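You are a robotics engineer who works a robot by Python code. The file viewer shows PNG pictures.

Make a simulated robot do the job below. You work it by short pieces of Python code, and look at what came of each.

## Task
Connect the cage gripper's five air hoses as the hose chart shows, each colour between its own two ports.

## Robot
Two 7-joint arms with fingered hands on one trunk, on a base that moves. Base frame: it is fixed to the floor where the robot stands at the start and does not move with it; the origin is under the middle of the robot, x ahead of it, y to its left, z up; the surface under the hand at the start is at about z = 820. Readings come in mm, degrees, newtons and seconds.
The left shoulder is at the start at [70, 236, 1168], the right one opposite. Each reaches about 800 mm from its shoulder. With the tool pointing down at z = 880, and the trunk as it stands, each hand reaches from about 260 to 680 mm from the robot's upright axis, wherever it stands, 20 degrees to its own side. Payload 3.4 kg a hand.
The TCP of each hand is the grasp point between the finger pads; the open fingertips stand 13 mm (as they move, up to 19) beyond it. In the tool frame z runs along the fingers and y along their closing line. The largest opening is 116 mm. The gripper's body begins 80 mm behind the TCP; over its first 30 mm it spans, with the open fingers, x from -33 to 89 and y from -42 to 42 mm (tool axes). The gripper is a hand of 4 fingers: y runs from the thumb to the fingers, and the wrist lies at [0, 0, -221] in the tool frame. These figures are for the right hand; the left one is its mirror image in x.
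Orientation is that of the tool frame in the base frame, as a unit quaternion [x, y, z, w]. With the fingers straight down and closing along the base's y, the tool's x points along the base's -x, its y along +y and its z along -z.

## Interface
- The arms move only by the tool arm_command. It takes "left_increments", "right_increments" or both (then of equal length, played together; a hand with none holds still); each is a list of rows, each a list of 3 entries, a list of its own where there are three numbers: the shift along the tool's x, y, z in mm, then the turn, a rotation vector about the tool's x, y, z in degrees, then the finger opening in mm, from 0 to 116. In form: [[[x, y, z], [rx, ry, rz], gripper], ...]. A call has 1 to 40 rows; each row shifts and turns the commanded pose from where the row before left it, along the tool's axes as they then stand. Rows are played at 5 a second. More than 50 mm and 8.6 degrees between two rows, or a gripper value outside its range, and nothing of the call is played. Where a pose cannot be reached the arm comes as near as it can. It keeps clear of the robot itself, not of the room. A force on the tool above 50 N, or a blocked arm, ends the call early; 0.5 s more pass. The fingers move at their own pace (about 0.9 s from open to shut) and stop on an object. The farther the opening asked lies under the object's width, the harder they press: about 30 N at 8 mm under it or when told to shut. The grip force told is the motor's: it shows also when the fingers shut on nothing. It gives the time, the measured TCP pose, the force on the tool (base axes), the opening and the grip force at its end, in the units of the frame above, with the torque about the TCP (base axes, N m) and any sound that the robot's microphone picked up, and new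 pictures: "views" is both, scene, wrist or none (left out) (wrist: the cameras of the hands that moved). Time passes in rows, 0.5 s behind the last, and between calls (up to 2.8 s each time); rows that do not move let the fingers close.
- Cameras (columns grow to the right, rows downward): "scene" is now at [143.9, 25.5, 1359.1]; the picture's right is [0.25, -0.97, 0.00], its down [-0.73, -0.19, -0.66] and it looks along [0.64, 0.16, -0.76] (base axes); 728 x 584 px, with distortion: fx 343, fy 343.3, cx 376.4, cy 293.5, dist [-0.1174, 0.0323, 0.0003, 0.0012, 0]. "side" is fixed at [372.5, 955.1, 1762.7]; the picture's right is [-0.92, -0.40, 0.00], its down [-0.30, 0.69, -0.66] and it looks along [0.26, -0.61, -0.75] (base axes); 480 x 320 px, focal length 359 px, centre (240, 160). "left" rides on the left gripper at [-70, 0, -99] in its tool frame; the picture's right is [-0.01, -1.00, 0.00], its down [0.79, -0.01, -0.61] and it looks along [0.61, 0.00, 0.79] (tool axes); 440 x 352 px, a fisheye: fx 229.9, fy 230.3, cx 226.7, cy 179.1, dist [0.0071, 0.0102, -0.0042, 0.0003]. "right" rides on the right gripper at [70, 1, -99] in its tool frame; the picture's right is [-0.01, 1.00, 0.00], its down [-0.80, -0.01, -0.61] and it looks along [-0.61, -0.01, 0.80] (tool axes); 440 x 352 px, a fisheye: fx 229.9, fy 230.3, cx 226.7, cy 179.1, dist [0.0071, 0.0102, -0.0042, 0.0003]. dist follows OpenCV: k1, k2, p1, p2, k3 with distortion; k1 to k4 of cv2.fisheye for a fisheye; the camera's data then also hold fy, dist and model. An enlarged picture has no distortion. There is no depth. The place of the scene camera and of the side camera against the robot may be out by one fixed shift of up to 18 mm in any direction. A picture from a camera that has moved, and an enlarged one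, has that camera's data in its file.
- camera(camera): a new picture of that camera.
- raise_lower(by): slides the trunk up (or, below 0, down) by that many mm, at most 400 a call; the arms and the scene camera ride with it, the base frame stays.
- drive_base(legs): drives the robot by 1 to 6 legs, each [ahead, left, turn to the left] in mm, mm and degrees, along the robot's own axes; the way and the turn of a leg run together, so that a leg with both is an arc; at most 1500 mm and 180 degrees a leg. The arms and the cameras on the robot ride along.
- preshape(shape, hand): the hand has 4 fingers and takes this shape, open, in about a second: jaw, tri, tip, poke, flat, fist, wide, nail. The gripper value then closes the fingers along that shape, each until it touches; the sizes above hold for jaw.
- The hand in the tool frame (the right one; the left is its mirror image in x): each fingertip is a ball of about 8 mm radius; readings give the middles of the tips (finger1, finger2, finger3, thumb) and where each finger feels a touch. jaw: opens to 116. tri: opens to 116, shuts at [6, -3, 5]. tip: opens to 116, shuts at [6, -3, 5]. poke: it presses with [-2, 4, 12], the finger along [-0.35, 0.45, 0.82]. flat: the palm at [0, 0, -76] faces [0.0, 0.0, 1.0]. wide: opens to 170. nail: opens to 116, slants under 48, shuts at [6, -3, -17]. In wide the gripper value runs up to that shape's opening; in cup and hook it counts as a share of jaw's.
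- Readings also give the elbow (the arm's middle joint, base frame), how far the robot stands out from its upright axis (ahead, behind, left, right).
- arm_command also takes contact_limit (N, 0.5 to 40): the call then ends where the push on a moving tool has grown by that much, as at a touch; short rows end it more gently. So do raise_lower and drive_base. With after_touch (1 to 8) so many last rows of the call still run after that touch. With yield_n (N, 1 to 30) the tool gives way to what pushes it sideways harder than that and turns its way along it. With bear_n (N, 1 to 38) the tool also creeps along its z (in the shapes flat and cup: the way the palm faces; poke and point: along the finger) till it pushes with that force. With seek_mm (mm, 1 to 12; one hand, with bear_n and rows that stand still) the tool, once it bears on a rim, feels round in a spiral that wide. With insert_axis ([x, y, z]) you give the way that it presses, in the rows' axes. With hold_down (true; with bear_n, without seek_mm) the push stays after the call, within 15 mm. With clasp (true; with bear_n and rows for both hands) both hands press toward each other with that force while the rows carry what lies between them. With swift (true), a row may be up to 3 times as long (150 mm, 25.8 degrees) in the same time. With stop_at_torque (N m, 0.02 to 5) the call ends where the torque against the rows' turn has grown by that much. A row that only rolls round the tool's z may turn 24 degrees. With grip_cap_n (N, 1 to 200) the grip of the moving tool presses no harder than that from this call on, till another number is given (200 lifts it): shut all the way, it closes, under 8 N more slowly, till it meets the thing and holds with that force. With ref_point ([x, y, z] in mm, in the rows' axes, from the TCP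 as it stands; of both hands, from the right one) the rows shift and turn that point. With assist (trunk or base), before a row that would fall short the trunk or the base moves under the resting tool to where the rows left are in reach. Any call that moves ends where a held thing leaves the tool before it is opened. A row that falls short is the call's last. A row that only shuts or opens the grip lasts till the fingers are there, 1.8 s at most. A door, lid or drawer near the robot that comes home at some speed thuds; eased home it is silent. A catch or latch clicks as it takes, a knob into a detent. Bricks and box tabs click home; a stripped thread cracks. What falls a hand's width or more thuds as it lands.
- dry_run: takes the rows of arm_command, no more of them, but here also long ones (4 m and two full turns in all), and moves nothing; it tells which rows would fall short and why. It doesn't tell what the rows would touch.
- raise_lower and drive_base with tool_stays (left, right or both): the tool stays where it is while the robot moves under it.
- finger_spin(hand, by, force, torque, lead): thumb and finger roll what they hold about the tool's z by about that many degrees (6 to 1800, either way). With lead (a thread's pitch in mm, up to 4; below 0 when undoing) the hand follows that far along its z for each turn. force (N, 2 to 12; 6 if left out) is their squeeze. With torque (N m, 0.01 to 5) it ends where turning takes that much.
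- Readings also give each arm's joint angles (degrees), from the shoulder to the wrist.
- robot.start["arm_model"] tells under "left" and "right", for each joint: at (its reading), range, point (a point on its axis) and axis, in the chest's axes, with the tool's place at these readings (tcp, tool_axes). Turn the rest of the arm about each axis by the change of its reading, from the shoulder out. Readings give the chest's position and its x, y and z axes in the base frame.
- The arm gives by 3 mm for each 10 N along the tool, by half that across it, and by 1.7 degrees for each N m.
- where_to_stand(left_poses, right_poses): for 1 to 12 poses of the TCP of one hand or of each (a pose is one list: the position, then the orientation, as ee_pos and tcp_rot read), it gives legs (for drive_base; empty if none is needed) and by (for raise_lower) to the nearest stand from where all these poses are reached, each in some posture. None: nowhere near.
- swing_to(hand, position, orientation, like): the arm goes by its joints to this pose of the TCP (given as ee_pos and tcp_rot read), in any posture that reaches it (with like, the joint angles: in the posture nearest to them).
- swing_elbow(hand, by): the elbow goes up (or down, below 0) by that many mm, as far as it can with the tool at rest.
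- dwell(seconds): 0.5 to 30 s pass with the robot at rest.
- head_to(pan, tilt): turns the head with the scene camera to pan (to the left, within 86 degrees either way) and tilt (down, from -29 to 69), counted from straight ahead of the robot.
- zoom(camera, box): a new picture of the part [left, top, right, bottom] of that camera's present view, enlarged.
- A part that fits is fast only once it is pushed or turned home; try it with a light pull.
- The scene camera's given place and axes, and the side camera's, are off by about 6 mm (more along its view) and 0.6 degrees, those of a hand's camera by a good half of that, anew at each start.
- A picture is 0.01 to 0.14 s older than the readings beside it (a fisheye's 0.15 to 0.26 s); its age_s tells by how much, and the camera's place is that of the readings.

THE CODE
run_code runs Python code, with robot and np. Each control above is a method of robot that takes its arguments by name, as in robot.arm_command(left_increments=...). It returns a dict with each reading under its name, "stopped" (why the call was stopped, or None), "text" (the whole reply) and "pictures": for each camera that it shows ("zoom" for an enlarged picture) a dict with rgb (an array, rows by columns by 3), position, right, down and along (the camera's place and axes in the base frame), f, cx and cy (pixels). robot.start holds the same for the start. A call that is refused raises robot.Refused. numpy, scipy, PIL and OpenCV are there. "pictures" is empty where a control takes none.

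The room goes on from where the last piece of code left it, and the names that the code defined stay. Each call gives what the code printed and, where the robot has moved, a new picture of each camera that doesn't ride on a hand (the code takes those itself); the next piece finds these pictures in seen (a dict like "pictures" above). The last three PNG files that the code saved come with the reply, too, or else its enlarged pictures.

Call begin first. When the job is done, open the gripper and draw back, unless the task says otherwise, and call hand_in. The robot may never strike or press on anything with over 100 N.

Request:
begin()

```text
The code runs in /workdir/runs/start0.
time: 0.0
left_ee_pos: [359.1, 373.4, 1263.5]
left_tcp_rot: [-0.001, 1.0, -0.001, 0.0]
left_wrist_force: [-0.2, -0.8, -0.2]
left_torque: [0.01, 0.03, -0.01]
left_finger_gap: 116.0
left_grasp_force: 0.1
left_shape: jaw
left_fingertips: [[-19.2, 66.1, 5.0], [18.9, 66.2, 4.5], [19.5, -66.1, 4.9], [-18.2, -66.3, 5.3]]
left_joint angles: [3.9, 132.4, 22.8, 90.3, 135.9, -110.0, 106.5]
left_elbow: [80.8, 431.2, 1363.0]
right_ee_pos: [482.3, 25.3, 1242.2]
right_tcp_rot: [0.0, 1.0, 0.0, 0.0]
right_wrist_force: [-0.1, -0.2, 0.1]
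right_torque: [-0.01, -0.01, 0.0]
right_finger_gap: 115.8
right_grasp_force: 0.1
right_shape: jaw
right_fingertips: [[19.3, 65.6, 4.4], [-19.5, 66.5, 4.8], [-18.1, -65.7, 4.7], [19.9, -65.5, 4.6]]
right_joint angles: [125.7, -8.7, -89.3, 35.3, 115.9, -115.1, -39.9]
right_elbow: [285.6, -167.4, 1324.2]
trunk travel left (down, up): [-675.0, 265.0]
robot x, y, heading: [0.0, -0.8, 0.0]
stands out: [532.0, 263.0, 505.0, 294.0]
chest position: [3.4, 2.4, 1168.2]
chest axes: [[1.0, 0.0, -0.0023], [0.0, 1.0, -0.0015], [0.0023, 0.0015, 1.0]]
head pan, tilt: [14.5, 48.9]
at 0 s; pictures: scene, side
```

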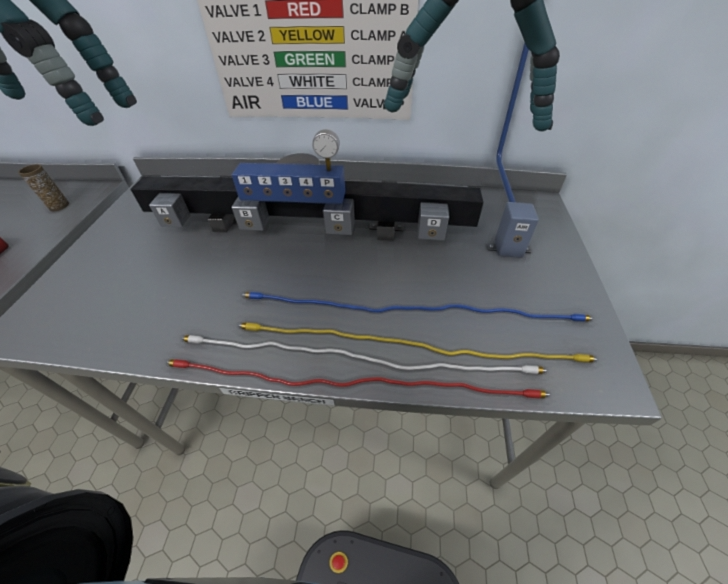

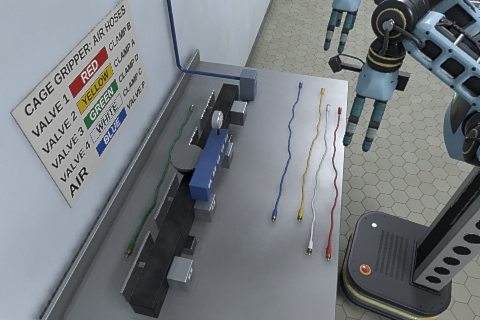

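```python
import json, numpy as np
from PIL import Image
print(robot.start.keys())
print(json.dumps(robot.start['arm_model'], default=str)[:3000])
def sv(p,name):
    Image.fromarray(p['rgb']).save(name)
z=robot.zoom(camera='side',box=[0,0,160,210]); sv(z['pictures']['zoom'],'a.png')
z=robot.zoom(camera='scene',box=[130,120,370,260]); sv(z['pictures']['zoom'],'b.png')
z=robot.zoom(camera='scene',box=[330,140,570,280]); sv(z['pictures']['zoom'],'c.png')
print({k:v for k,v in z['pictures']['zoom'].items() if k!='rgb'}, z['pictures']['zoom']['rgb'].shape)
print({k:v for k,v in robot.start['pictures']['scene'].items() if k!='rgb'})
```

```text
dict_keys(['stopped', 'text', 'time', 'left_ee_pos', 'left_tcp_rot', 'left_wrist_force', 'left_torque', 'left_finger_gap', 'left_grasp_force', 'left_shape', 'left_fingertips', 'left_joint angles', 'left_elbow', 'right_ee_pos', 'right_tcp_rot', 'right_wrist_force', 'right_torque', 'right_finger_gap', 'right_grasp_force', 'right_shape', 'right_fingertips', 'right_joint angles', 'right_elbow', 'trunk travel left (down, up)', 'robot x, y, heading', 'stands out', 'chest position', 'chest axes', 'head pan, tilt', 'pictures', 'arm_model'])
{"left": {"at": [3.87, 132.4, 22.79, 90.33, 135.86, -110.0, 106.48], "range": [[-66.0, 170.0], [-23.0, 147.0], [-147.0, 147.0], [2.0, 144.0], [-164.0, 164.0], [-115.0, 115.0], [-172.0, 172.0]], "point": [[67.3, 167.4, 0.5], [67.3, 234.3, 0.6], [63.5, 294.8, 55.9], [80.2, 428.5, 194.9], [166.4, 423.8, 247.8], [352.2, 368.9, 319.1], [352.4, 369.0, 264.1]], "axis": [[0.0, -1.0, -0.0015], [0.9976, -0.0001, 0.0699], [0.0471, -0.7374, -0.6738], [0.434, 0.6226, -0.6512], [-0.9, 0.266, -0.3454], [-0.2823, -0.9593, -0.0033], [-0.0044, -0.0021, 1.0]], "slides": [false, false, false, false, false, false, false], "tcp":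 [353.2, 369.3, 97.7], "tool_axes": [[-1.0, -0.0015, -0.0044], [-0.0015, 1.0, 0.0021], [0.0044, 0.0021, -1.0]]}, "right": {"at": [125.71, -8.67, -89.28, 35.27, 115.95, -115.12, -39.91], "range": [[-66.0, 170.0], [-23.0, 147.0], [-147.0, 147.0], [2.0, 144.0], [-164.0, 164.0], [-115.0, 115.0], [-172.0, 172.0]], "point": [[67.3, -171.0, 0.0], [67.3, -237.9, -0.1], [133.1, -225.6, 47.4], [282.8, -168.5, 156.1], [355.4, -121.8, 209.1], [474.9, 21.2, 297.5], [475.2, 21.4, 242.5]], "axis": [[0.0, -1.0, -0.0015], [0.5856, 0.0012, -0.8106], [0.8013, 0.1499, 0.5791], [-0.584, -0.0136, 0.8116], [0.5794, 0.6933, 0.4285], [0.7668, -0.6419, 0.0019], [0.0043, 0.0022, -1.0]], "slides": [false, false, false, false, false, false, false], "tcp": [475.9, 21.7, 76.1], "tool_axes": [[-1.0, 0.0004, -0.0043], [0.0004, 1.0, 0.0022], [0.0043, 0.0022, -1.0]]}}
{'position': array([ 143.9,   25.5, 1359.1]), 'right': array([ 2.501e-01, -9.682e-01,  9.000e-04]), 'down': array([-0.7308, -0.1894, -0.6558]), 'along': array([ 0.6351,  0.1634, -0.755 ]), 'f': 988.7, 'cx': 137.4, 'cy': 544.2, 'age_s': 0.049} (581, 728, 3)
{'position': array([ 143.9,   25.5, 1359.1]), 'right': array([ 2.501e-01, -9.682e-01,  9.000e-04]), 'down': array([-0.7308, -0.1894, -0.6558]), 'along': array([ 0.6351,  0.1634, -0.755 ]), 'f': 343.0, 'cx': 376.4, 'cy': 293.5, 'fy': 343.3, 'dist': array([-0.1174,  0.0323,  0.0003,  0.0012,  0.    ]), 'model': 'radial', 'age_s': 0.049}
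at 0 s; pictures: a.png, b.png, c.png
```

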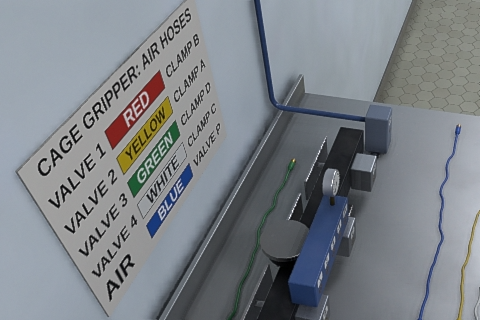

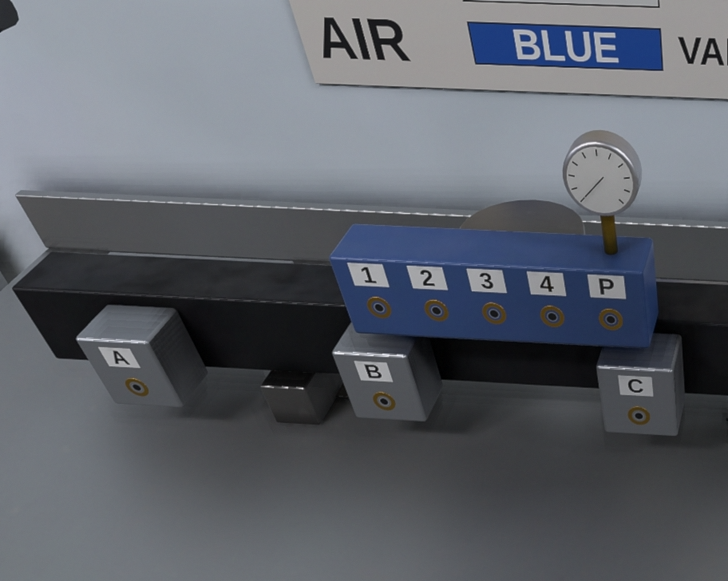

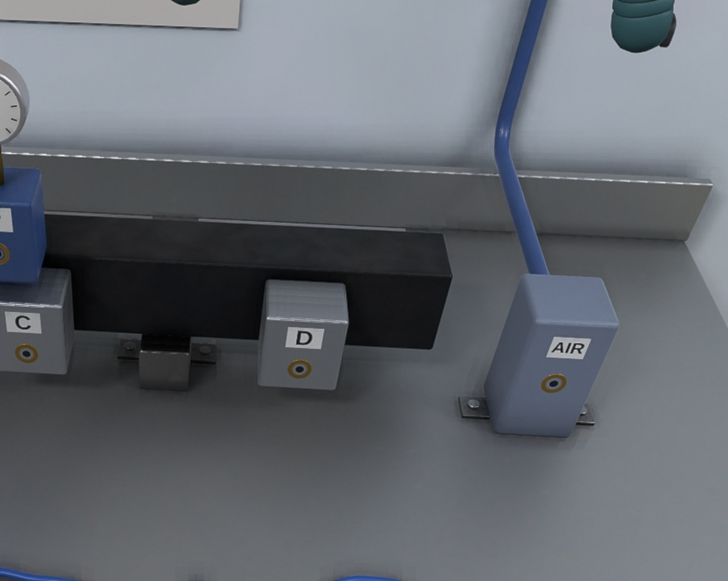

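```python
import cv2
from scipy.spatial.transform import Rotation as Rot
np.set_printoptions(precision=1,suppress=True,linewidth=160)
def ray(p,u,v):
    f=p['f']; fy=p.get('fy',f)
    K=np.array([[f,0,p['cx']],[0,fy,p['cy']],[0,0,1.]])
    pt=np.array([[[u,v]]],float)
    if 'dist' in p and p['dist'] is not None and len(p['dist']):
        if len(p['dist'])==4:
            n=cv2.fisheye.undistortPoints(pt,K,np.array(p['dist'],float))[0,0]
        else:
            n=cv2.undistortPointsIter(pt,K,np.array(p['dist'],float),None,None,(3,100,1e-9))[0,0]
    else:
        n=np.array([(u-p['cx'])/f,(v-p['cy'])/fy])
    d=np.array(p['right'])*n[0]+np.array(p['down'])*n[1]+np.array(p['along'])
    return np.array(p['position'],float),d/np.linalg.norm(d)
def onz(p,u,v,z):
    o,d=ray(p,u,v); return o+d*(z-o[2])/d[2]
def onplane(p,u,v,P,n):
    o,d=ray(p,u,v); return o+d*np.dot(np.array(P)-o,n)/np.dot(d,n)
def tri(obs):
    A=np.zeros((3,3));b=np.zeros(3);rs=[]
    for p,u,v in obs:
        o,d=ray(p,u,v);M=np.eye(3)-np.outer(d,d);A+=M;b+=M@o;rs.append((o,M))
    X=np.linalg.solve(A,b)
    return X,[round(float(np.linalg.norm(M@(X-o))),1) for o,M in rs]
def proj(p,X):
    X=np.atleast_2d(np.array(X,float))-np.array(p['position'])
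    c=np.stack([X@np.array(p['right']),X@np.array(p['down']),X@np.array(p['along'])],1)
    f=p['f']; fy=p.get('fy',f)
    K=np.array([[f,0,p['cx']],[0,fy,p['cy']],[0,0,1.]])
    if 'dist' in p and p['dist'] is not None and len(p['dist']):
        if len(p['dist'])==4:
            r=cv2.fisheye.projectPoints(c[:,None,:],np.zeros(3),np.zeros(3),K,np.array(p['dist'],float))[0][:,0]
        else:
            r=cv2.projectPoints(c,np.zeros(3),np.zeros(3),K,np.array(p['dist'],float))[0][:,0]
    else:
        r=np.stack([c[:,0]/c[:,2]*f+p['cx'],c[:,1]/c[:,2]*fy+p['cy']],1)
    return r if len(r)>1 else r[0]
def Z(cam,box,name=None):
    p=robot.zoom(camera=cam,box=[int(round(b)) for b in box])['pictures']['zoom']
    if name: sv(p,name)
    return p
zs1=Z('side',[110,60,290,320],'a.png')
zs2=Z('scene',[150,270,310,390],'b.png')
zs3=Z('scene',[490,290,630,410],'c.png')
S0=robot.start['pictures']['scene']; SD=robot.start['pictures']['side']
for nm,u,v in [('blueL',243,295),('blueR',593,319),('yelL',239,326),('yelR',597,359),('whL',183,338),('whR',547,371),('redL',167,362),('redR',551,395),('tableFR',661,419),('tableFL',0,360)]:
    print(nm,onz(S0,u,v,825))
```

```text
blueL [519.1 410.4 825. ]
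blueR [ 637.  -299.7  825. ]
yelL [445.4 378.6 825. ]
yelR [ 540.4 -293.1  825. ]
whL [390.4 472.8 825. ]
whR [ 493.  -197.1  825. ]
redL [336.2 471.3 825. ]
redR [ 447.2 -201.7  825. ]
tableFR [ 443.9 -387.6  825. ]
tableFL [244.3 807.4 825. ]
at 0 s; pictures: a.png, b.png, c.png
```

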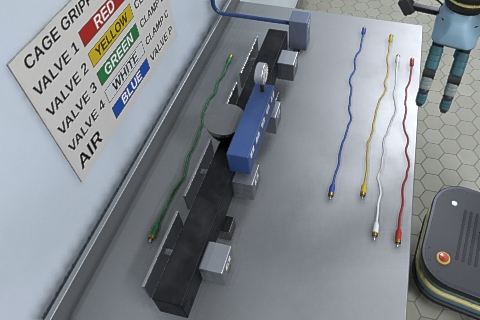

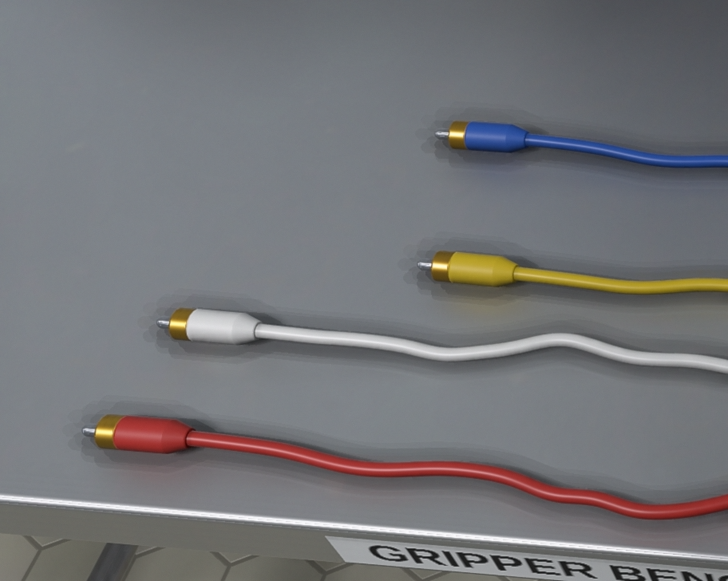

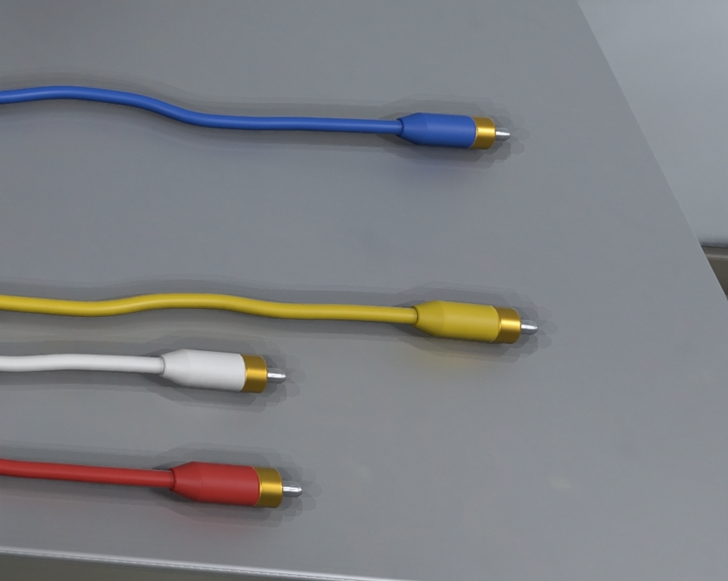

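```python
r=robot.preshape(shape='tri',hand='right'); print(r['text'])
r=robot.preshape(shape='tip',hand='left'); print(r['left_fingertips'])
pl=robot.camera(camera='left')['pictures']['left']; pr=robot.camera(camera='right')['pictures']['right']
sv(pl,'a.png'); sv(pr,'b.png')
print({k:v for k,v in pr.items() if k!='rgb'})
```

```text
time: 0.9
left_ee_pos: [358.8, 373.2, 1263.8]
left_tcp_rot: [-0.001, 1.0, -0.001, -0.001]
left_wrist_force: [0.2, 0.7, 0.8]
left_torque: [0.02, 0.05, -0.01]
left_finger_gap: 116.0
left_grasp_force: 0.1
left_shape: jaw
left_fingertips: [[-19.2, 66.1, 5.0], [18.9, 66.2, 4.5], [19.5, -66.1, 4.9], [-18.2, -66.3, 5.3]]
left_joint angles: [3.9, 132.4, 22.8, 90.3, 135.9, -110.1, 106.5]
left_elbow: [80.8, 431.2, 1363.0]
right_ee_pos: [482.3, 25.4, 1241.9]
right_tcp_rot: [0.0, 1.0, -0.001, -0.001]
right_wrist_force: [0.5, -1.3, -0.6]
right_torque: [0.02, -0.02, 0.01]
right_finger_gap: 115.8
right_grasp_force: 0.1
right_shape: tri
right_fingertips: [[19.3, 65.6, 4.4], [-19.5, 66.5, 4.8], [-18.1, -65.7, 4.7], [19.9, -65.5, 4.6]]
right_joint angles: [125.7, -8.8, -89.3, 35.1, 115.9, -115.2, -40.0]
right_elbow: [284.0, -166.4, 1325.1]
trunk travel left (down, up): [-675.0, 265.0]
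robot x, y, heading: [0.0, -0.8, 0.0]
stands out: [532.0, 263.0, 505.0, 294.0]
chest position: [3.4, 2.4, 1168.2]
chest axes: [[1.0, 0.0, -0.0023], [0.0, 1.0, -0.0015], [0.0023, 0.0015, 1.0]]
head pan, tilt: [14.5, 48.9]
[[-19.2, 66.1, 5.0], [18.9, 66.2, 4.5], [19.5, -66.1, 4.9], [-18.2, -66.3, 5.3]]
{'position': array([ 412. ,   27.6, 1340.3]), 'right': array([ 0.,  1., -0.]), 'down': array([ 0.8, -0. ,  0.6]), 'along': array([ 0.6, -0. , -0.8]), 'f': 229.9, 'cx': 226.7, 'cy': 179.1, 'fy': 230.3, 'dist': array([ 0.,  0., -0.,  0.]), 'model': 'fisheye', 'age_s': 0.166}
at 2 s; pictures: scene, side, a.png, b.png
```

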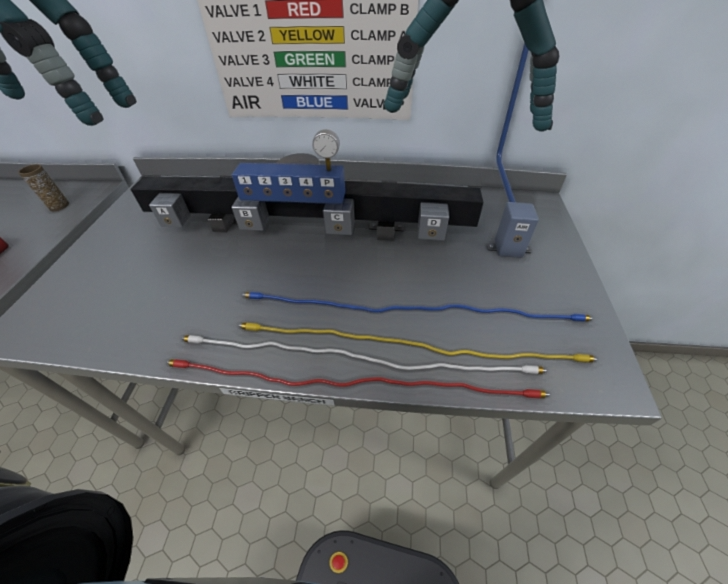

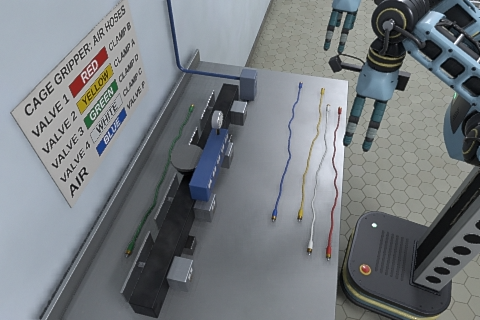

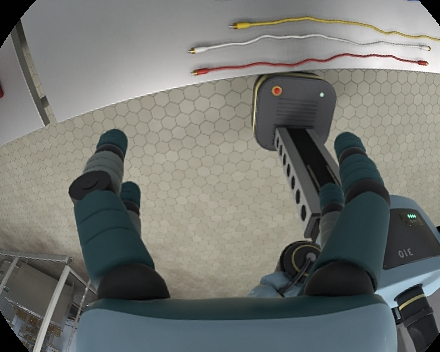

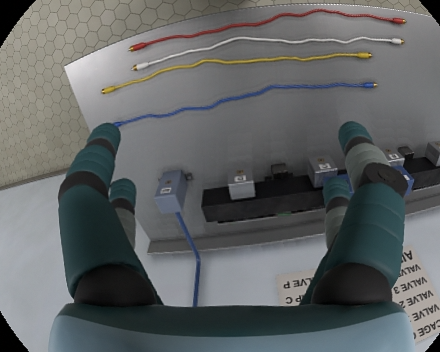

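```python
for g in [60,30,14,0]:
    r=robot.arm_command(left_increments=[[[0,0,0],[0,0,0],g]],right_increments=[[[0,0,0],[0,0,0],g]],views='wrist')
    print(g,'tri R',r['right_fingertips'],r['right_finger_gap'],r['right_grasp_force'])
    print(g,'tip L',r['left_fingertips'],r['left_finger_gap'],r['left_grasp_force'])
    if g==14:
        sv(r['pictures']['left'],'a.png'); sv(r['pictures']['right'],'b.png')
print(r['text'])
Z('scene',[330,0,600,200],'c.png');
```

```text
60 tri R [[18.9, 38.3, 5.5], [-19.6, 38.0, 4.9], [-18.3, -38.2, 4.8], [19.2, -37.5, 4.6]] 59.4 0.0
60 tip L [[-19.2, 37.2, 5.2], [18.5, 37.0, 5.4], [18.6, -36.7, 4.9], [-19.8, -37.1, 5.2]] 59.2 0.0
30 tri R [[19.0, 22.2, 4.4], [-19.5, 22.8, 4.5], [-17.9, -22.7, 5.7], [18.4, -23.1, 4.2]] 30.1 0.0
30 tip L [[-18.6, 22.3, 5.3], [18.7, 21.8, 5.1], [19.3, -22.7, 5.0], [-19.3, -21.8, 5.5]] 28.3 0.1
14 tri R [[19.1, 15.0, 5.4], [-19.0, 14.6, 4.5], [-19.0, -14.3, 3.4], [19.3, -14.9, 4.6]] 14.8 0.1
14 tip L [[-19.0, 15.3, 5.4], [19.4, 14.8, 4.8], [19.1, -14.9, 5.2], [-19.0, -15.4, 5.3]] 14.0 0.1
0 tri R [[18.9, 4.3, 3.7], [-19.5, 5.4, 4.5], [-18.2, -5.0, 4.1], [18.6, -3.9, 2.7]] 0.5 29.8
0 tip L [[-19.2, 5.0, 3.9], [19.2, 5.4, 4.0], [18.6, -4.9, 4.1], [-19.0, -3.7, 3.0]] 0.0 29.9
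time: 8.9
left_ee_pos: [357.0, 371.1, 1263.7]
left_tcp_rot: [-0.001, 1.0, -0.001, -0.001]
left_wrist_force: [0.0, 0.4, 0.1]
left_mean force: [-0.08, 0.04, 0.15]
left_torque: [0.02, -0.02, 0.03]
left_finger_gap: 0.0
left_grasp_force: 29.9
left_shape: tip
left_fingertips: [[-19.2, 5.0, 3.9], [19.2, 5.4, 4.0], [18.6, -4.9, 4.1], [-19.0, -3.7, 3.0]]
left_joint angles: [4.1, 132.4, 22.8, 90.5, 136.1, -110.1, 106.7]
left_elbow: [82.4, 429.8, 1359.0]
right_ee_pos: [479.7, 23.7, 1242.4]
right_tcp_rot: [0.0, 1.0, -0.001, -0.001]
right_wrist_force: [0.1, -0.1, 0.0]
right_mean force: [0.08, 0.05, -0.11]
right_torque: [0.0, 0.0, 0.02]
right_finger_gap: 0.5
right_grasp_force: 29.8
right_shape: tri
right_fingertips: [[18.9, 4.3, 3.7], [-19.5, 5.4, 4.5], [-18.2, -5.0, 4.1], [18.6, -3.9, 2.7]]
right_joint angles: [125.8, -8.0, -89.1, 36.5, 116.1, -115.1, -39.3]
right_elbow: [285.7, -170.2, 1324.1]
left joints allow a turn about the tool's z of: [280.0, -70.0]
right joints allow a turn about the tool's z of: [220.0, -130.0]
trunk travel left (down, up): [-675.0, 265.0]
robot x, y, heading: [0.0, -0.8, 0.0]
stands out: [530.0, 263.0, 505.0, 294.0]
chest position: [3.4, 2.4, 1168.2]
chest axes: [[1.0, 0.0, -0.0023], [0.0, 1.0, -0.0015], [0.0023, 0.0015, 1.0]]
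head pan, tilt: [14.5, 48.9]
at 9 s; pictures: scene, side, a.png, b.png, c.png
```

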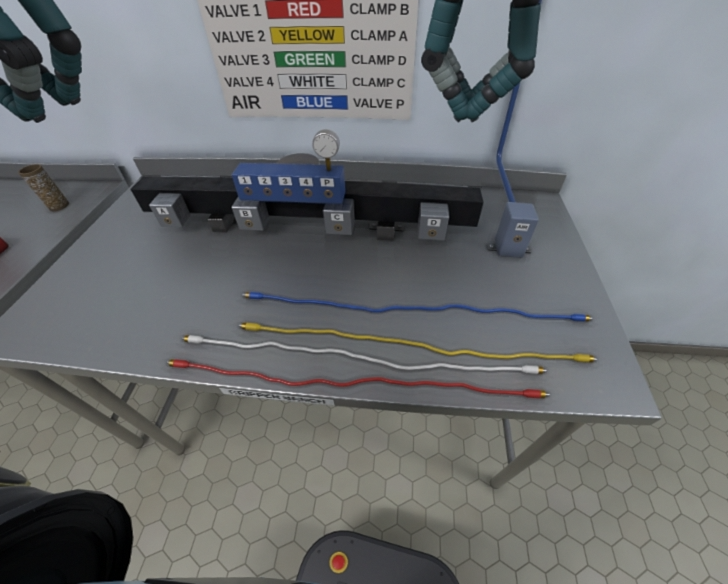

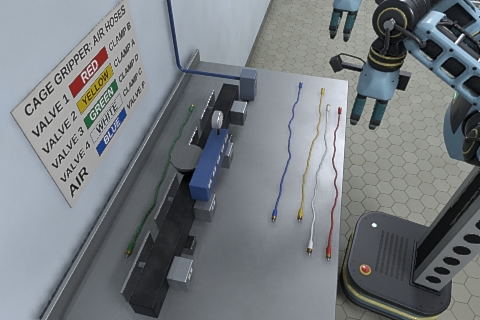

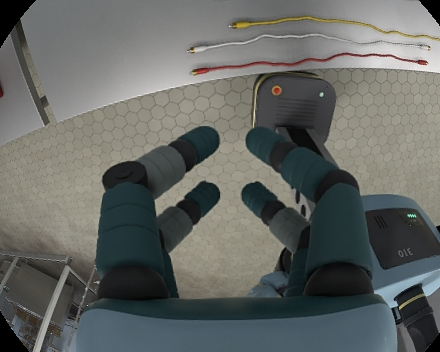

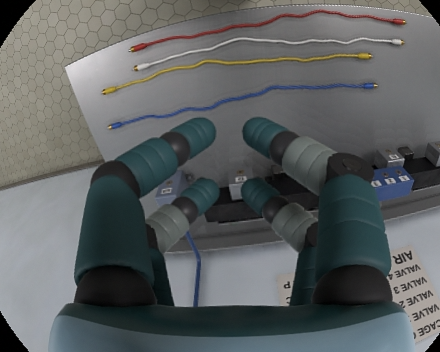

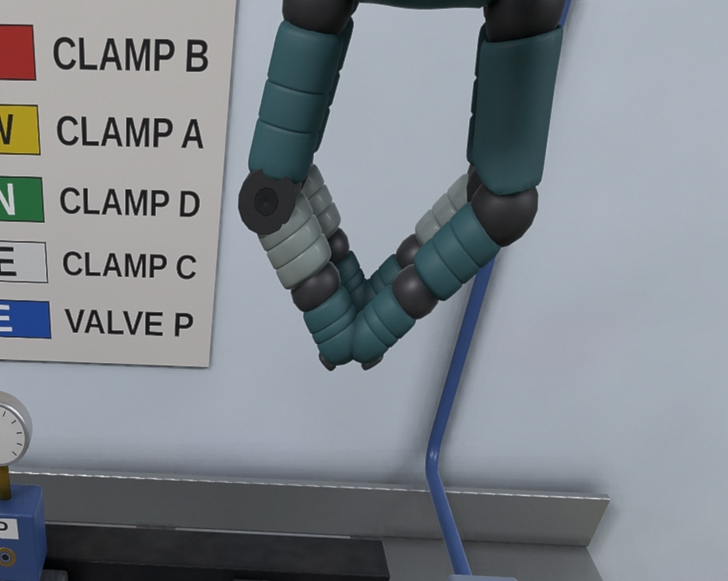

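```python
r=robot.preshape(shape='jaw',hand='right'); r=robot.preshape(shape='jaw',hand='left')
print(r['right_ee_pos'],r['left_ee_pos'])
zA=Z('scene',[140,150,360,250],'a.png')
zB=Z('right',[130,130,440,260],'b.png')
zC=Z('side',[130,100,270,300],'c.png')
np.set_printoptions(precision=4)
print({k:v for k,v in zB.items() if k!='rgb'})
np.set_printoptions(precision=1)
```

```text
[479.7, 23.7, 1242.4] [357.0, 371.0, 1263.7]
{'position': array([ 409.9,   25.1, 1340.8]), 'right': array([ 0.0091,  1.    , -0.0025]), 'down': array([ 0.7961, -0.0057,  0.6052]), 'along': array([ 0.6052, -0.0074, -0.796 ]), 'f': 236.5, 'cx': 110.2, 'cy': 193.7, 'age_s': 0.18}
at 11 s; pictures: scene, side, a.png, b.png, c.png
```

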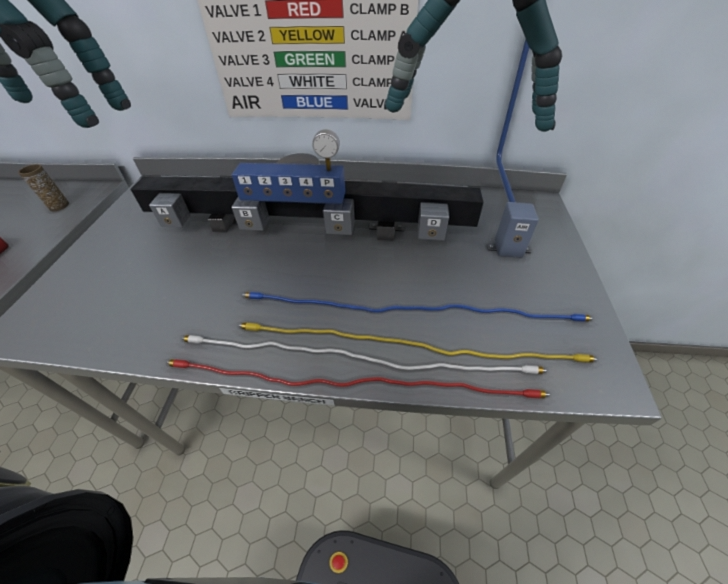

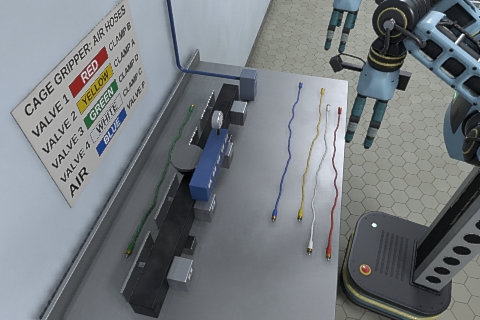

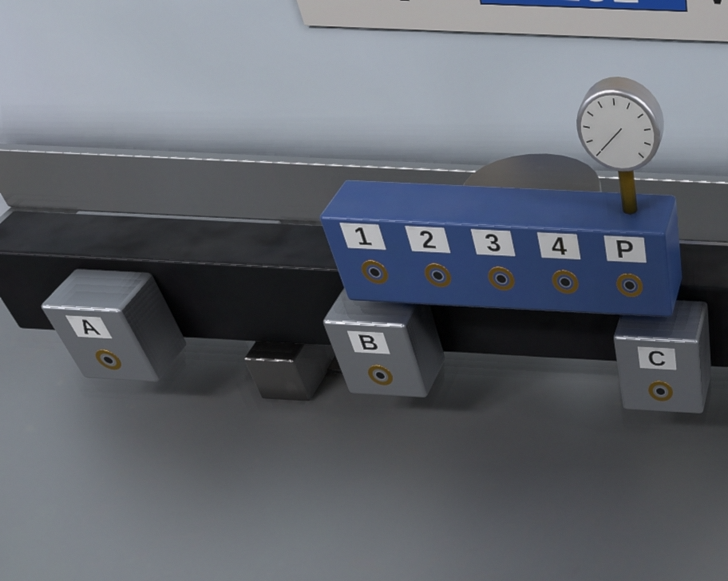

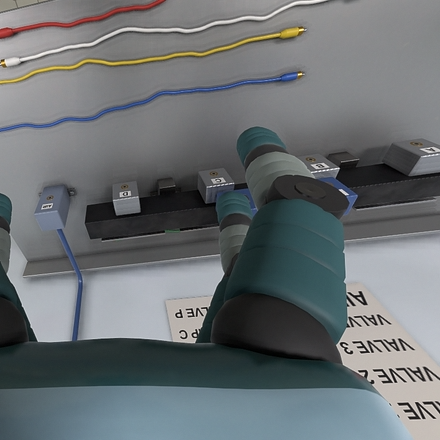

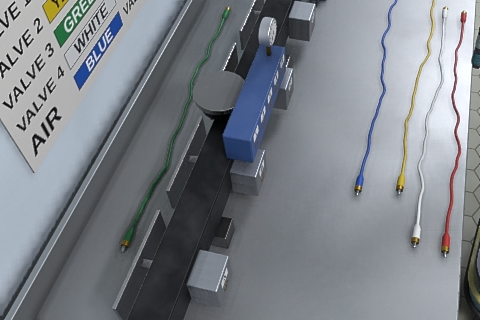

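```python
for nm,a,b in [('valveTFL',(322,216),(251,143)),('valveTBL',(346,183),(223,136)),('A TFL',(43,308),(218,291)),('A TBL',(75,271),(187,286)),('B TFL',(325,321),(257,179)),('gauge',(619,130),(271,32))]:
    print(nm,tri([(zA,*a),(zC,*b)]))
for nm,a,b in [('blueL',(243,295),(358,196)),('yelL',(239,326),(399,196)),('whL',(183,338),(415,248)),('redL',(167,362),(445,258))]:
    print(nm,tri([(S0,*a),(zC,*b)]))
print('green',onz(zC,123,252,827),onz(zC,229,5,827))
print('D',tri([(S0,432,229),(zB,126,186)]),'AIR',tri([(S0,517,238),(zB,50,201)]),'C',tri([(zA,660,391),(zB,215,175)]))
for u,v in [(347,80),(337,319),(50,319),(197,62)]: print(onz(SD,u,v,820))
```

```text
valveTFL (array([ 678. ,  467.7, 1008. ]), [0.1, 0.1])
valveTBL (array([ 724.5,  475.3, 1008.1]), [2.7, 2.7])
A TFL (array([628.4, 684.2, 934.6]), [0.1, 0.1])
A TBL (array([675.1, 695.5, 933.8]), [0.1, 0.1])
B TFL (array([663.9, 484.4, 934.3]), [0.3, 0.3])
gauge (array([ 730.1,  273.8, 1067.2]), [4.3, 4.3])
blueL (array([505.3, 394.7, 846.6]), [1.2, 1.2])
yelL (array([435.3, 364.5, 846. ]), [1.7, 1.7])
whL (array([380.3, 453.8, 847.6]), [0.3, 0.3])
redL (array([328.2, 451.8, 848.3]), [0.4, 0.4])
green [849.3 653.4 827. ] [1000.8  -17.7  827. ]
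D (array([706.7,  54.8, 923.2]), [0.8, 0.8]) AIR (array([ 782.7, -130.8,  879.4]), [0.1, 0.1]) C (array([699.4, 255.7, 892.6]), [0.7, 0.7])
[ 461.6 -432.5  820. ]
[268.2 580.3 820. ]
[932.2 867.6 820. ]
[1130.8 -295.   820. ]
at 11 s; pictures: none, as the robot has not moved
```

```python
LAST={}
def upd(r):
    global LAST
    if 'left_ee_pos' in r: LAST=r
    return r
def pose(h,r=None):
    r=r or LAST
    return np.array(r[h+'_ee_pos'],float),Rot.from_quat(r[h+'_tcp_rot']).as_matrix()
r=upd(robot.drive_base(legs=[[0,0,9.5],[140,100,0]]))
print(r['text'])
r=upd(robot.head_to(pan=0,tilt=50))
r=robot.camera(camera='scene'); print(r.keys())
```

```text
time: 13.6
left_ee_pos: [414.4, 544.3, 1264.8]
left_tcp_rot: [-0.081, 0.997, -0.001, 0.0]
left_wrist_force: [-1.5, 0.2, -0.6]
left_torque: [0.02, 0.04, -0.04]
left_finger_gap: 115.7
left_grasp_force: 0.0
left_shape: jaw
left_fingertips: [[-19.3, 66.0, 5.4], [19.6, 65.4, 4.6], [19.0, -66.0, 3.8], [-19.0, -65.5, 4.8]]
left_joint angles: [4.2, 132.4, 22.9, 90.6, 136.1, -110.1, 106.8]
left_elbow: [135.3, 558.2, 1362.7]
right_ee_pos: [592.6, 220.4, 1243.7]
right_tcp_rot: [-0.081, 0.997, 0.0, 0.0]
right_wrist_force: [0.5, 0.2, 0.4]
right_torque: [0.03, -0.04, 0.0]
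right_finger_gap: 116.0
right_grasp_force: 0.1
right_shape: jaw
right_fingertips: [[19.5, 66.0, 4.5], [-19.1, 65.7, 4.2], [-19.3, -66.1, 4.9], [19.0, -66.2, 4.8]]
right_joint angles: [125.8, -7.9, -89.1, 36.6, 116.1, -115.1, -39.3]
right_elbow: [435.9, -5.2, 1325.8]
trunk travel left (down, up): [-675.0, 265.0]
robot x, y, heading: [125.5, 121.8, 9.3]
stands out: [529.0, 263.0, 505.0, 294.0]
chest position: [126.3, 121.0, 1168.5]
chest axes: [[0.9867, 0.1626, -0.0014], [-0.1626, 0.9867, -0.0009], [0.0013, 0.0011, 1.0]]
head pan, tilt: [14.5, 48.9]
dict_keys(['stopped', 'text', 'taken', 'pictures'])
at 15 s; pictures: scene, side
```

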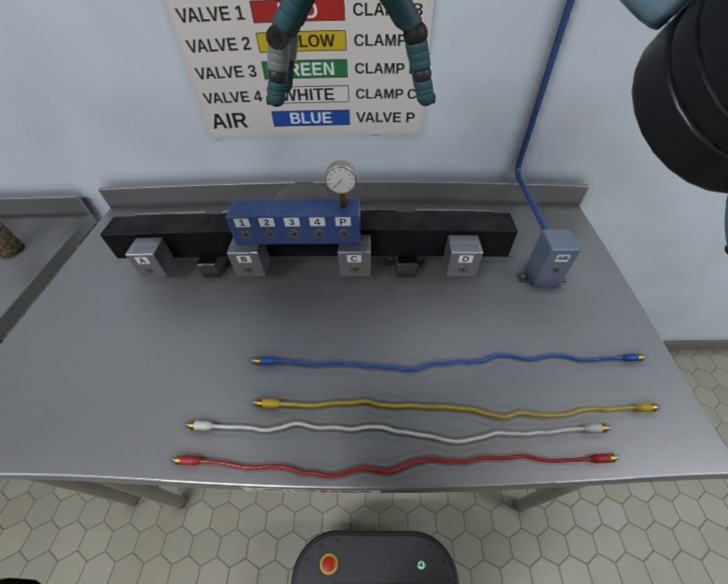

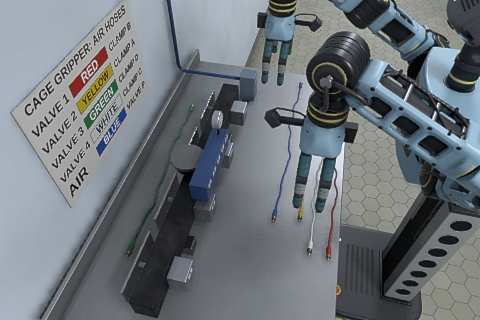

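```python
TH=np.radians(9.5)
def RB(): return Rot.from_euler('z',TH).as_matrix()
def B(s,t=None,z=None):
    v=np.array(s,float) if t is None else np.array([s,t,z],float)
    return RB()@v
def toB(X): return RB().T@np.array(X,float)
def ori(h,yaw=0,tilt=0,roll=0):
    # yaw: direction the hand camera looks to (bench frame); tilt>0: fingers point forward
    R0=np.array([[-1,0,0],[0,1,0],[0,0,-1.]]).T if h=='right' else np.array([[1,0,0],[0,-1,0],[0,0,-1.]]).T
    return RB()@Rot.from_euler('z',yaw,degrees=True).as_matrix()@Rot.from_euler('x',roll,degrees=True).as_matrix()@Rot.from_euler('y',-tilt,degrees=True).as_matrix()@R0
GR={'left':116,'right':116}
def rows_to(p0,R0,p1,R1,g,step=35,astep=7,n=None,ease=True):
    rv=Rot.from_matrix(R0.T@R1).as_rotvec()
    d=np.linalg.norm(p1-p0); a=np.degrees(np.linalg.norm(rv))
    n=n or max(1,int(np.ceil(max(d/step,a/astep))))
    rows=[];R=R0.copy()
    dR=Rot.from_rotvec(rv/n).as_matrix()
    for i in range(n):
        rows.append([list(map(float,R.T@(p1-p0)/n)),list(map(float,np.degrees(rv/n))),float(g)])
        R=R@dR
    return rows
def path_rows(h,wps,g=None,step=35,astep=7):
    p,R=pose(h); rows=[]
    g=GR[h] if g is None else g
    for w in wps:
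        p1=np.array(w[0],float); R1=R if w[1] is None else w[1]
        rows+=rows_to(p,R,p1,R1,g,step,astep); p,R=p1,R1
    return rows
def brief(h,r=None):
    r=r or LAST
    p,R=pose(h,r)
    f=toB(r.get(h+'_mean force',r[h+'_wrist_force']))
    Re=Rot.from_matrix(RB().T@R@(RB().T@ori(h)).T).as_euler('ZYX',degrees=True)
    return f"{h} t={r['time']} B={toB(p)} yaw,pitch,roll={Re} F={f} gap={r[h+'_finger_gap']} gf={r[h+'_grasp_force']} stop={r['stopped']} j={r[h+'_joint angles']} el={toB(r[h+'_elbow'])}"
def cmd(h,rows,**kw):
    r=upd(robot.arm_command(**{h+'_increments':rows},**kw)); GR[h]=rows[-1][2]
    for l in r['text'].split('\n'):
        if any(k in l for k in ['sound','short','heard','left the','slid']): print('  !!',l)
    return r
def go(h,wps,g=None,step=35,astep=7,quiet=False,**kw):
    rows=path_rows(h,wps,g,step,astep)
    for i in range(0,len(rows),40):
        r=cmd(h,rows[i:i+40],**kw)
        if r['stopped']: break
    if not quiet: print(brief(h))
    return r
def dry(h,wps,g=None):
    p,R=pose(h); rows=[]
    for w in wps:
        p1=np.array(w[0],float); R1=R if w[1] is None else w[1]
        rows+=rows_to(p,R,p1,R1,GR[h],100,25); p,R=p1,R1
    return robot.dry_run(**{h+'_increments':rows})['text']
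print(brief('right')); print(brief('left'))
print(dry('right',[(B(560,0,1050),ori('right',0,0)),(B(600,-60,980),ori('right',0,20))]))
print(dry('left',[(B(520,450,1100),ori('left',-90,0)),(B(560,400,1050),ori('left',0,0))]))
print(dry('left',[(B(520,450,1100),ori('left',90,0)),(B(560,400,1050),ori('left',0,0))]))
```

```text
right t=14.7 B=[ 621.4  120.6 1242.7] yaw,pitch,roll=[-0.2  0.1 -0.1] F=[ 0.7  0.1 -0.2] gap=116.0 gf=0.0 stop=None j=[125.8, -8.0, -89.1, 36.5, 116.1, -115.1, -39.3] el=[ 427.8  -73.9 1325.6]
left t=14.7 B=[ 501.   468.4 1263.2] yaw,pitch,roll=[179.8  -0.1   0.1] F=[0.4 0.2 0.6] gap=115.7 gf=0.1 stop=None j=[4.1, 132.4, 22.8, 90.5, 136.1, -110.1, 106.7] el=[ 224.8  526.  1363. ]
every row is in reach
right fingertips at the last pose, as now bent (base frame): [[576.0, 103.0, 969.0], [611.0, 108.0, 982.0], [633.0, -22.0, 982.0], [598.0, -28.0, 968.0]]
left hand would fall short: row 4, 5, 6, 7, 8 (row 4: joint 2, 7 at its end (1 is at the shoulder); short by 30.0 mm and 17.0 degrees; another posture of the arm reaches the last pose; with assist the robot looks for a place from which the rows are in reach)
left fingertips at the last pose, as now bent (base frame): [[478.0, 419.0, 1046.0], [516.0, 425.0, 1047.0], [494.0, 556.0, 1047.0], [456.0, 549.0, 1046.0]]
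every row is in reach
left fingertips at the last pose, as now bent (base frame): [[478.0, 419.0, 1046.0], [516.0, 425.0, 1047.0], [494.0, 555.0, 1047.0], [456.0, 549.0, 1046.0]]
at 15 s; pictures: scene, side
```

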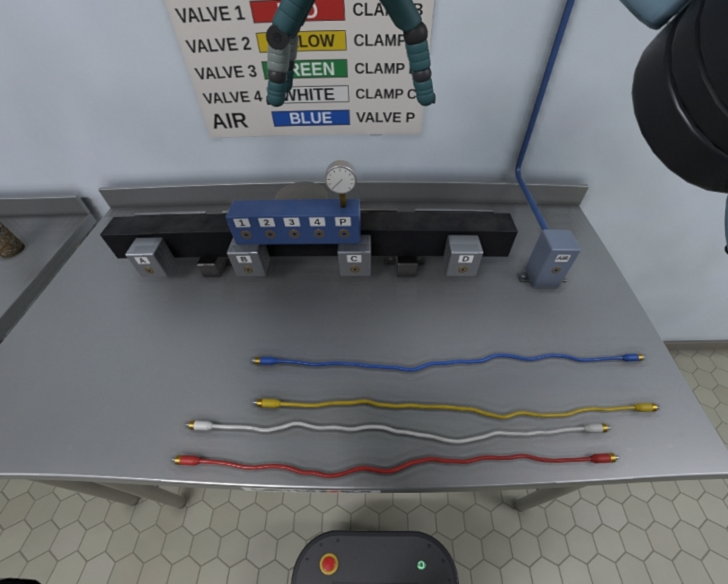

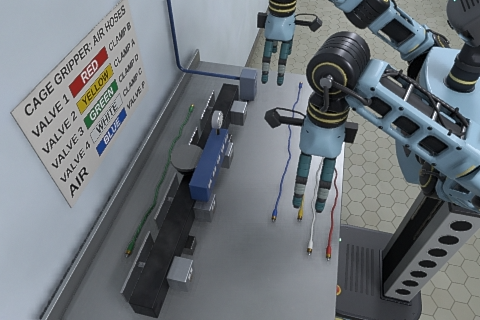

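```python
S1=robot.camera(camera='scene')['pictures']['scene']
z1a=Z('scene',[120,190,380,300]); z1b=Z('scene',[330,190,590,300])
go('right',[(B(580,0,1050),ori('right',0,10))])
go('left',[(B(520,450,1120),ori('left',90,0)),(B(580,400,1050),ori('left',0,10))])
def cam(h): return robot.camera(camera=h)['pictures'][h]
def up(p,name,k=2):
    Image.fromarray(p['rgb']).resize((p['rgb'].shape[1]*k,p['rgb'].shape[0]*k),Image.LANCZOS).save(name)
pl=cam('left'); pr=cam('right'); up(pl,'a.png'); up(pr,'b.png')
```

```text
right t=17.6 B=[ 579.4    0.6 1049.2] yaw,pitch,roll=[ -0.1 -10.1  -0. ] F=[-0.2 -0.4 -0.2] gap=116.0 gf=0.0 stop=None j=[113.8, 37.8, -97.2, 112.5, 100.3, -87.0, -16.4] el=[ 427.2 -283.4 1259.5]
left t=23.4 B=[ 579.8  400.8 1051.2] yaw,pitch,roll=[  0.1 -10.   -0.1] F=[0.  0.3 0.8] gap=115.7 gf=0.1 stop=None j=[-24.4, 114.7, 35.1, 117.9, 107.1, -79.0, -49.3] el=[ 286.2  572.9 1274.9]
at 23 s; pictures: scene, side, a.png, b.png
```

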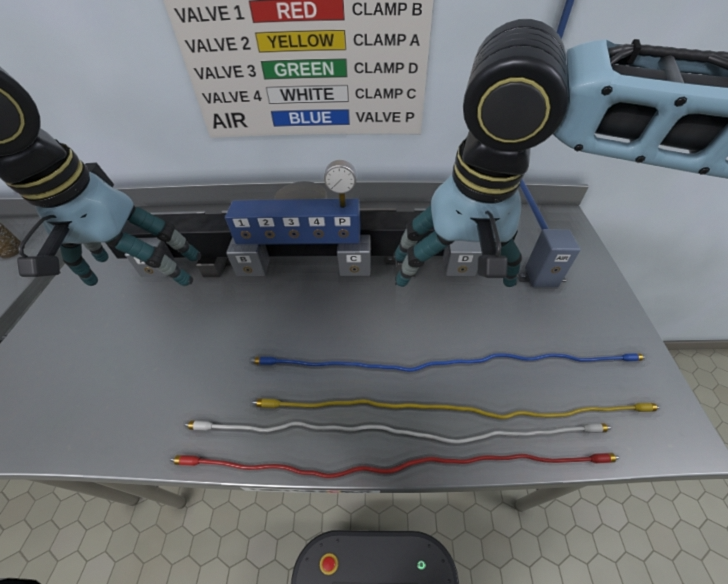

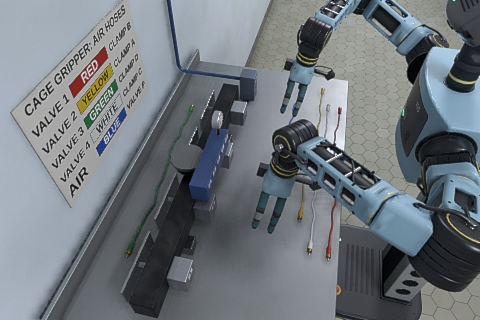

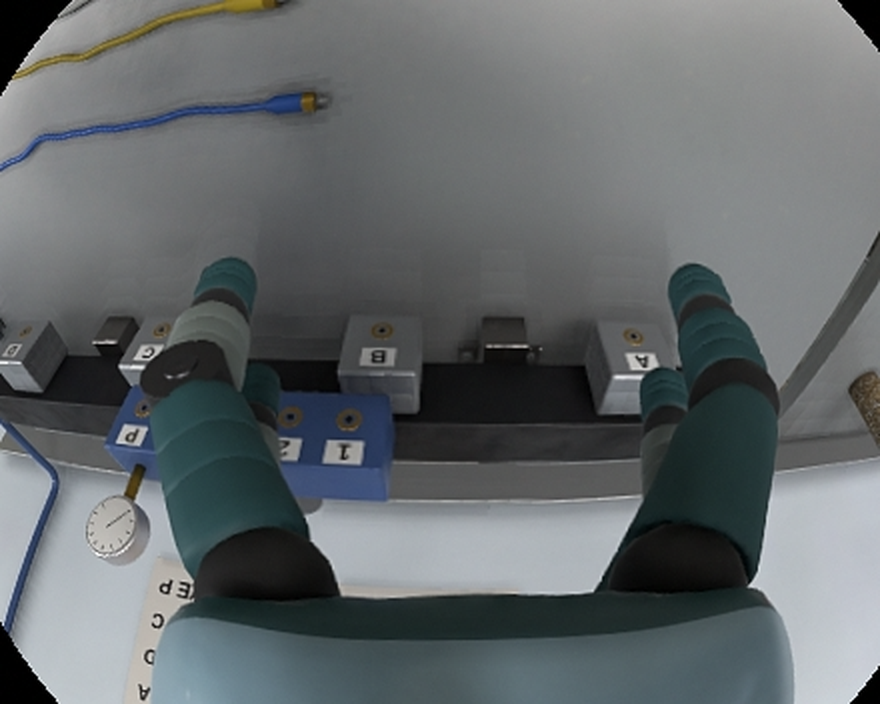

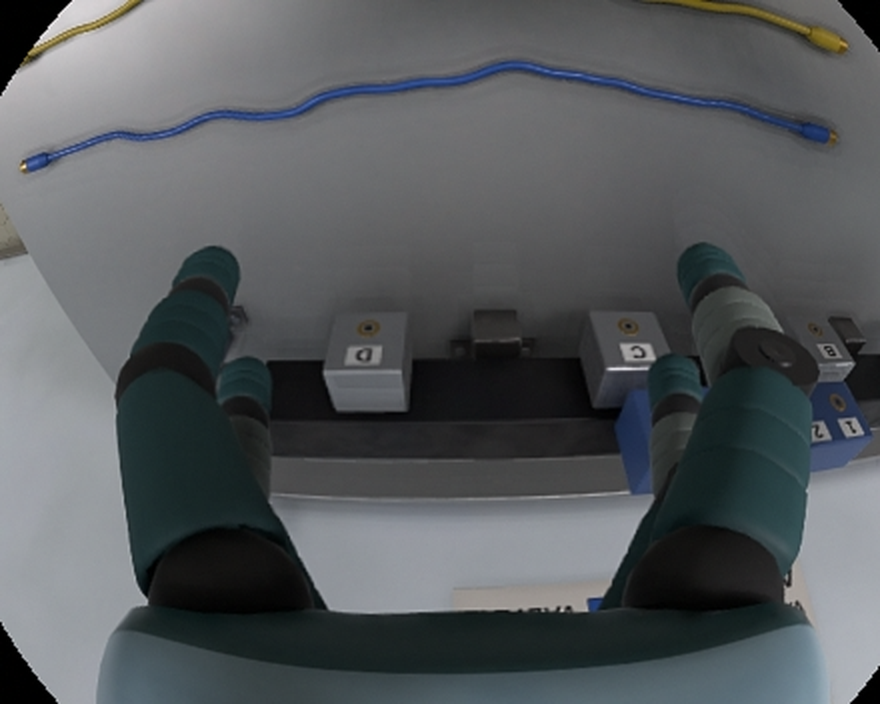

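```python
def h2(u,v): return (u-0.5)/2,(v-0.5)/2
PORT={}
PORT['B']=tri([(pl,*h2(382,330)),(pr,*h2(815,329))]);PORT['C']=tri([(pl,*h2(162,330)),(pr,*h2(628,326))]);PORT['D']=tri([(pl,*h2(25,331)),(pr,*h2(369,328))]);PORT['1']=tri([(pl,*h2(348,419)),(pr,*h2(838,402))])
for k,v in PORT.items(): print(k,toB(v[0]),v[1])
print('blueL',toB(tri([(pl,*h2(315,101)),(pr,*h2(836,137))])[0]))
n_=B(1,0,0)
for k,(u,v) in dict(A=(149,270),B=(248,269),C=(355,269),D=(464,269)).items(): print(k,toB(onplane(S1,u,v,PORT['C'][0],n_)))
for k,(u,v) in {'1':(246,234),'2':(270,234),'3':(295,233),'4':(319,233),'P':(344,233)}.items(): print(k,toB(onplane(S1,u,v,PORT['1'][0],n_)))
print('AIR',toB(tri([(S1,558,269),(S0,517,238),(zB,50,201)])[0]))
a=Z('left',[191-36,165-36,191+37,165+37],'a.png'); b=Z('left',[174-36,209-36,174+37,209+37],'b.png')
print(a['rgb'].shape,a['f'],a['cx'],a['cy'])
sv(z1a,'c.png')
```

```text
B [737.4 346.6 878.4] [2.5, 2.5]
C [740.3 140.2 874.8] [1.3, 1.3]
D [739.7 -68.9 874.1] [0.8, 0.8]
1 [745.8 330.7 958.5] [1.3, 1.3]
blueL [567.8 308.9 831.5]
A [740.3 552.2 888.1]
B [740.3 345.4 888.3]
C [740.3 138.3 887. ]
D [740.3 -70.  887.3]
1 [745.8 327.  971.1]
2 [745.8 283.9 970.3]
3 [745.8 239.2 971.9]
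4 [745.8 197.2 971.4]
P [745.8 153.8 971. ]
AIR [ 740.5 -254.6  889.3]
(440, 440, 3) 1321.9 432.4 302.5
at 23 s; pictures: a.png, b.png, c.png
```

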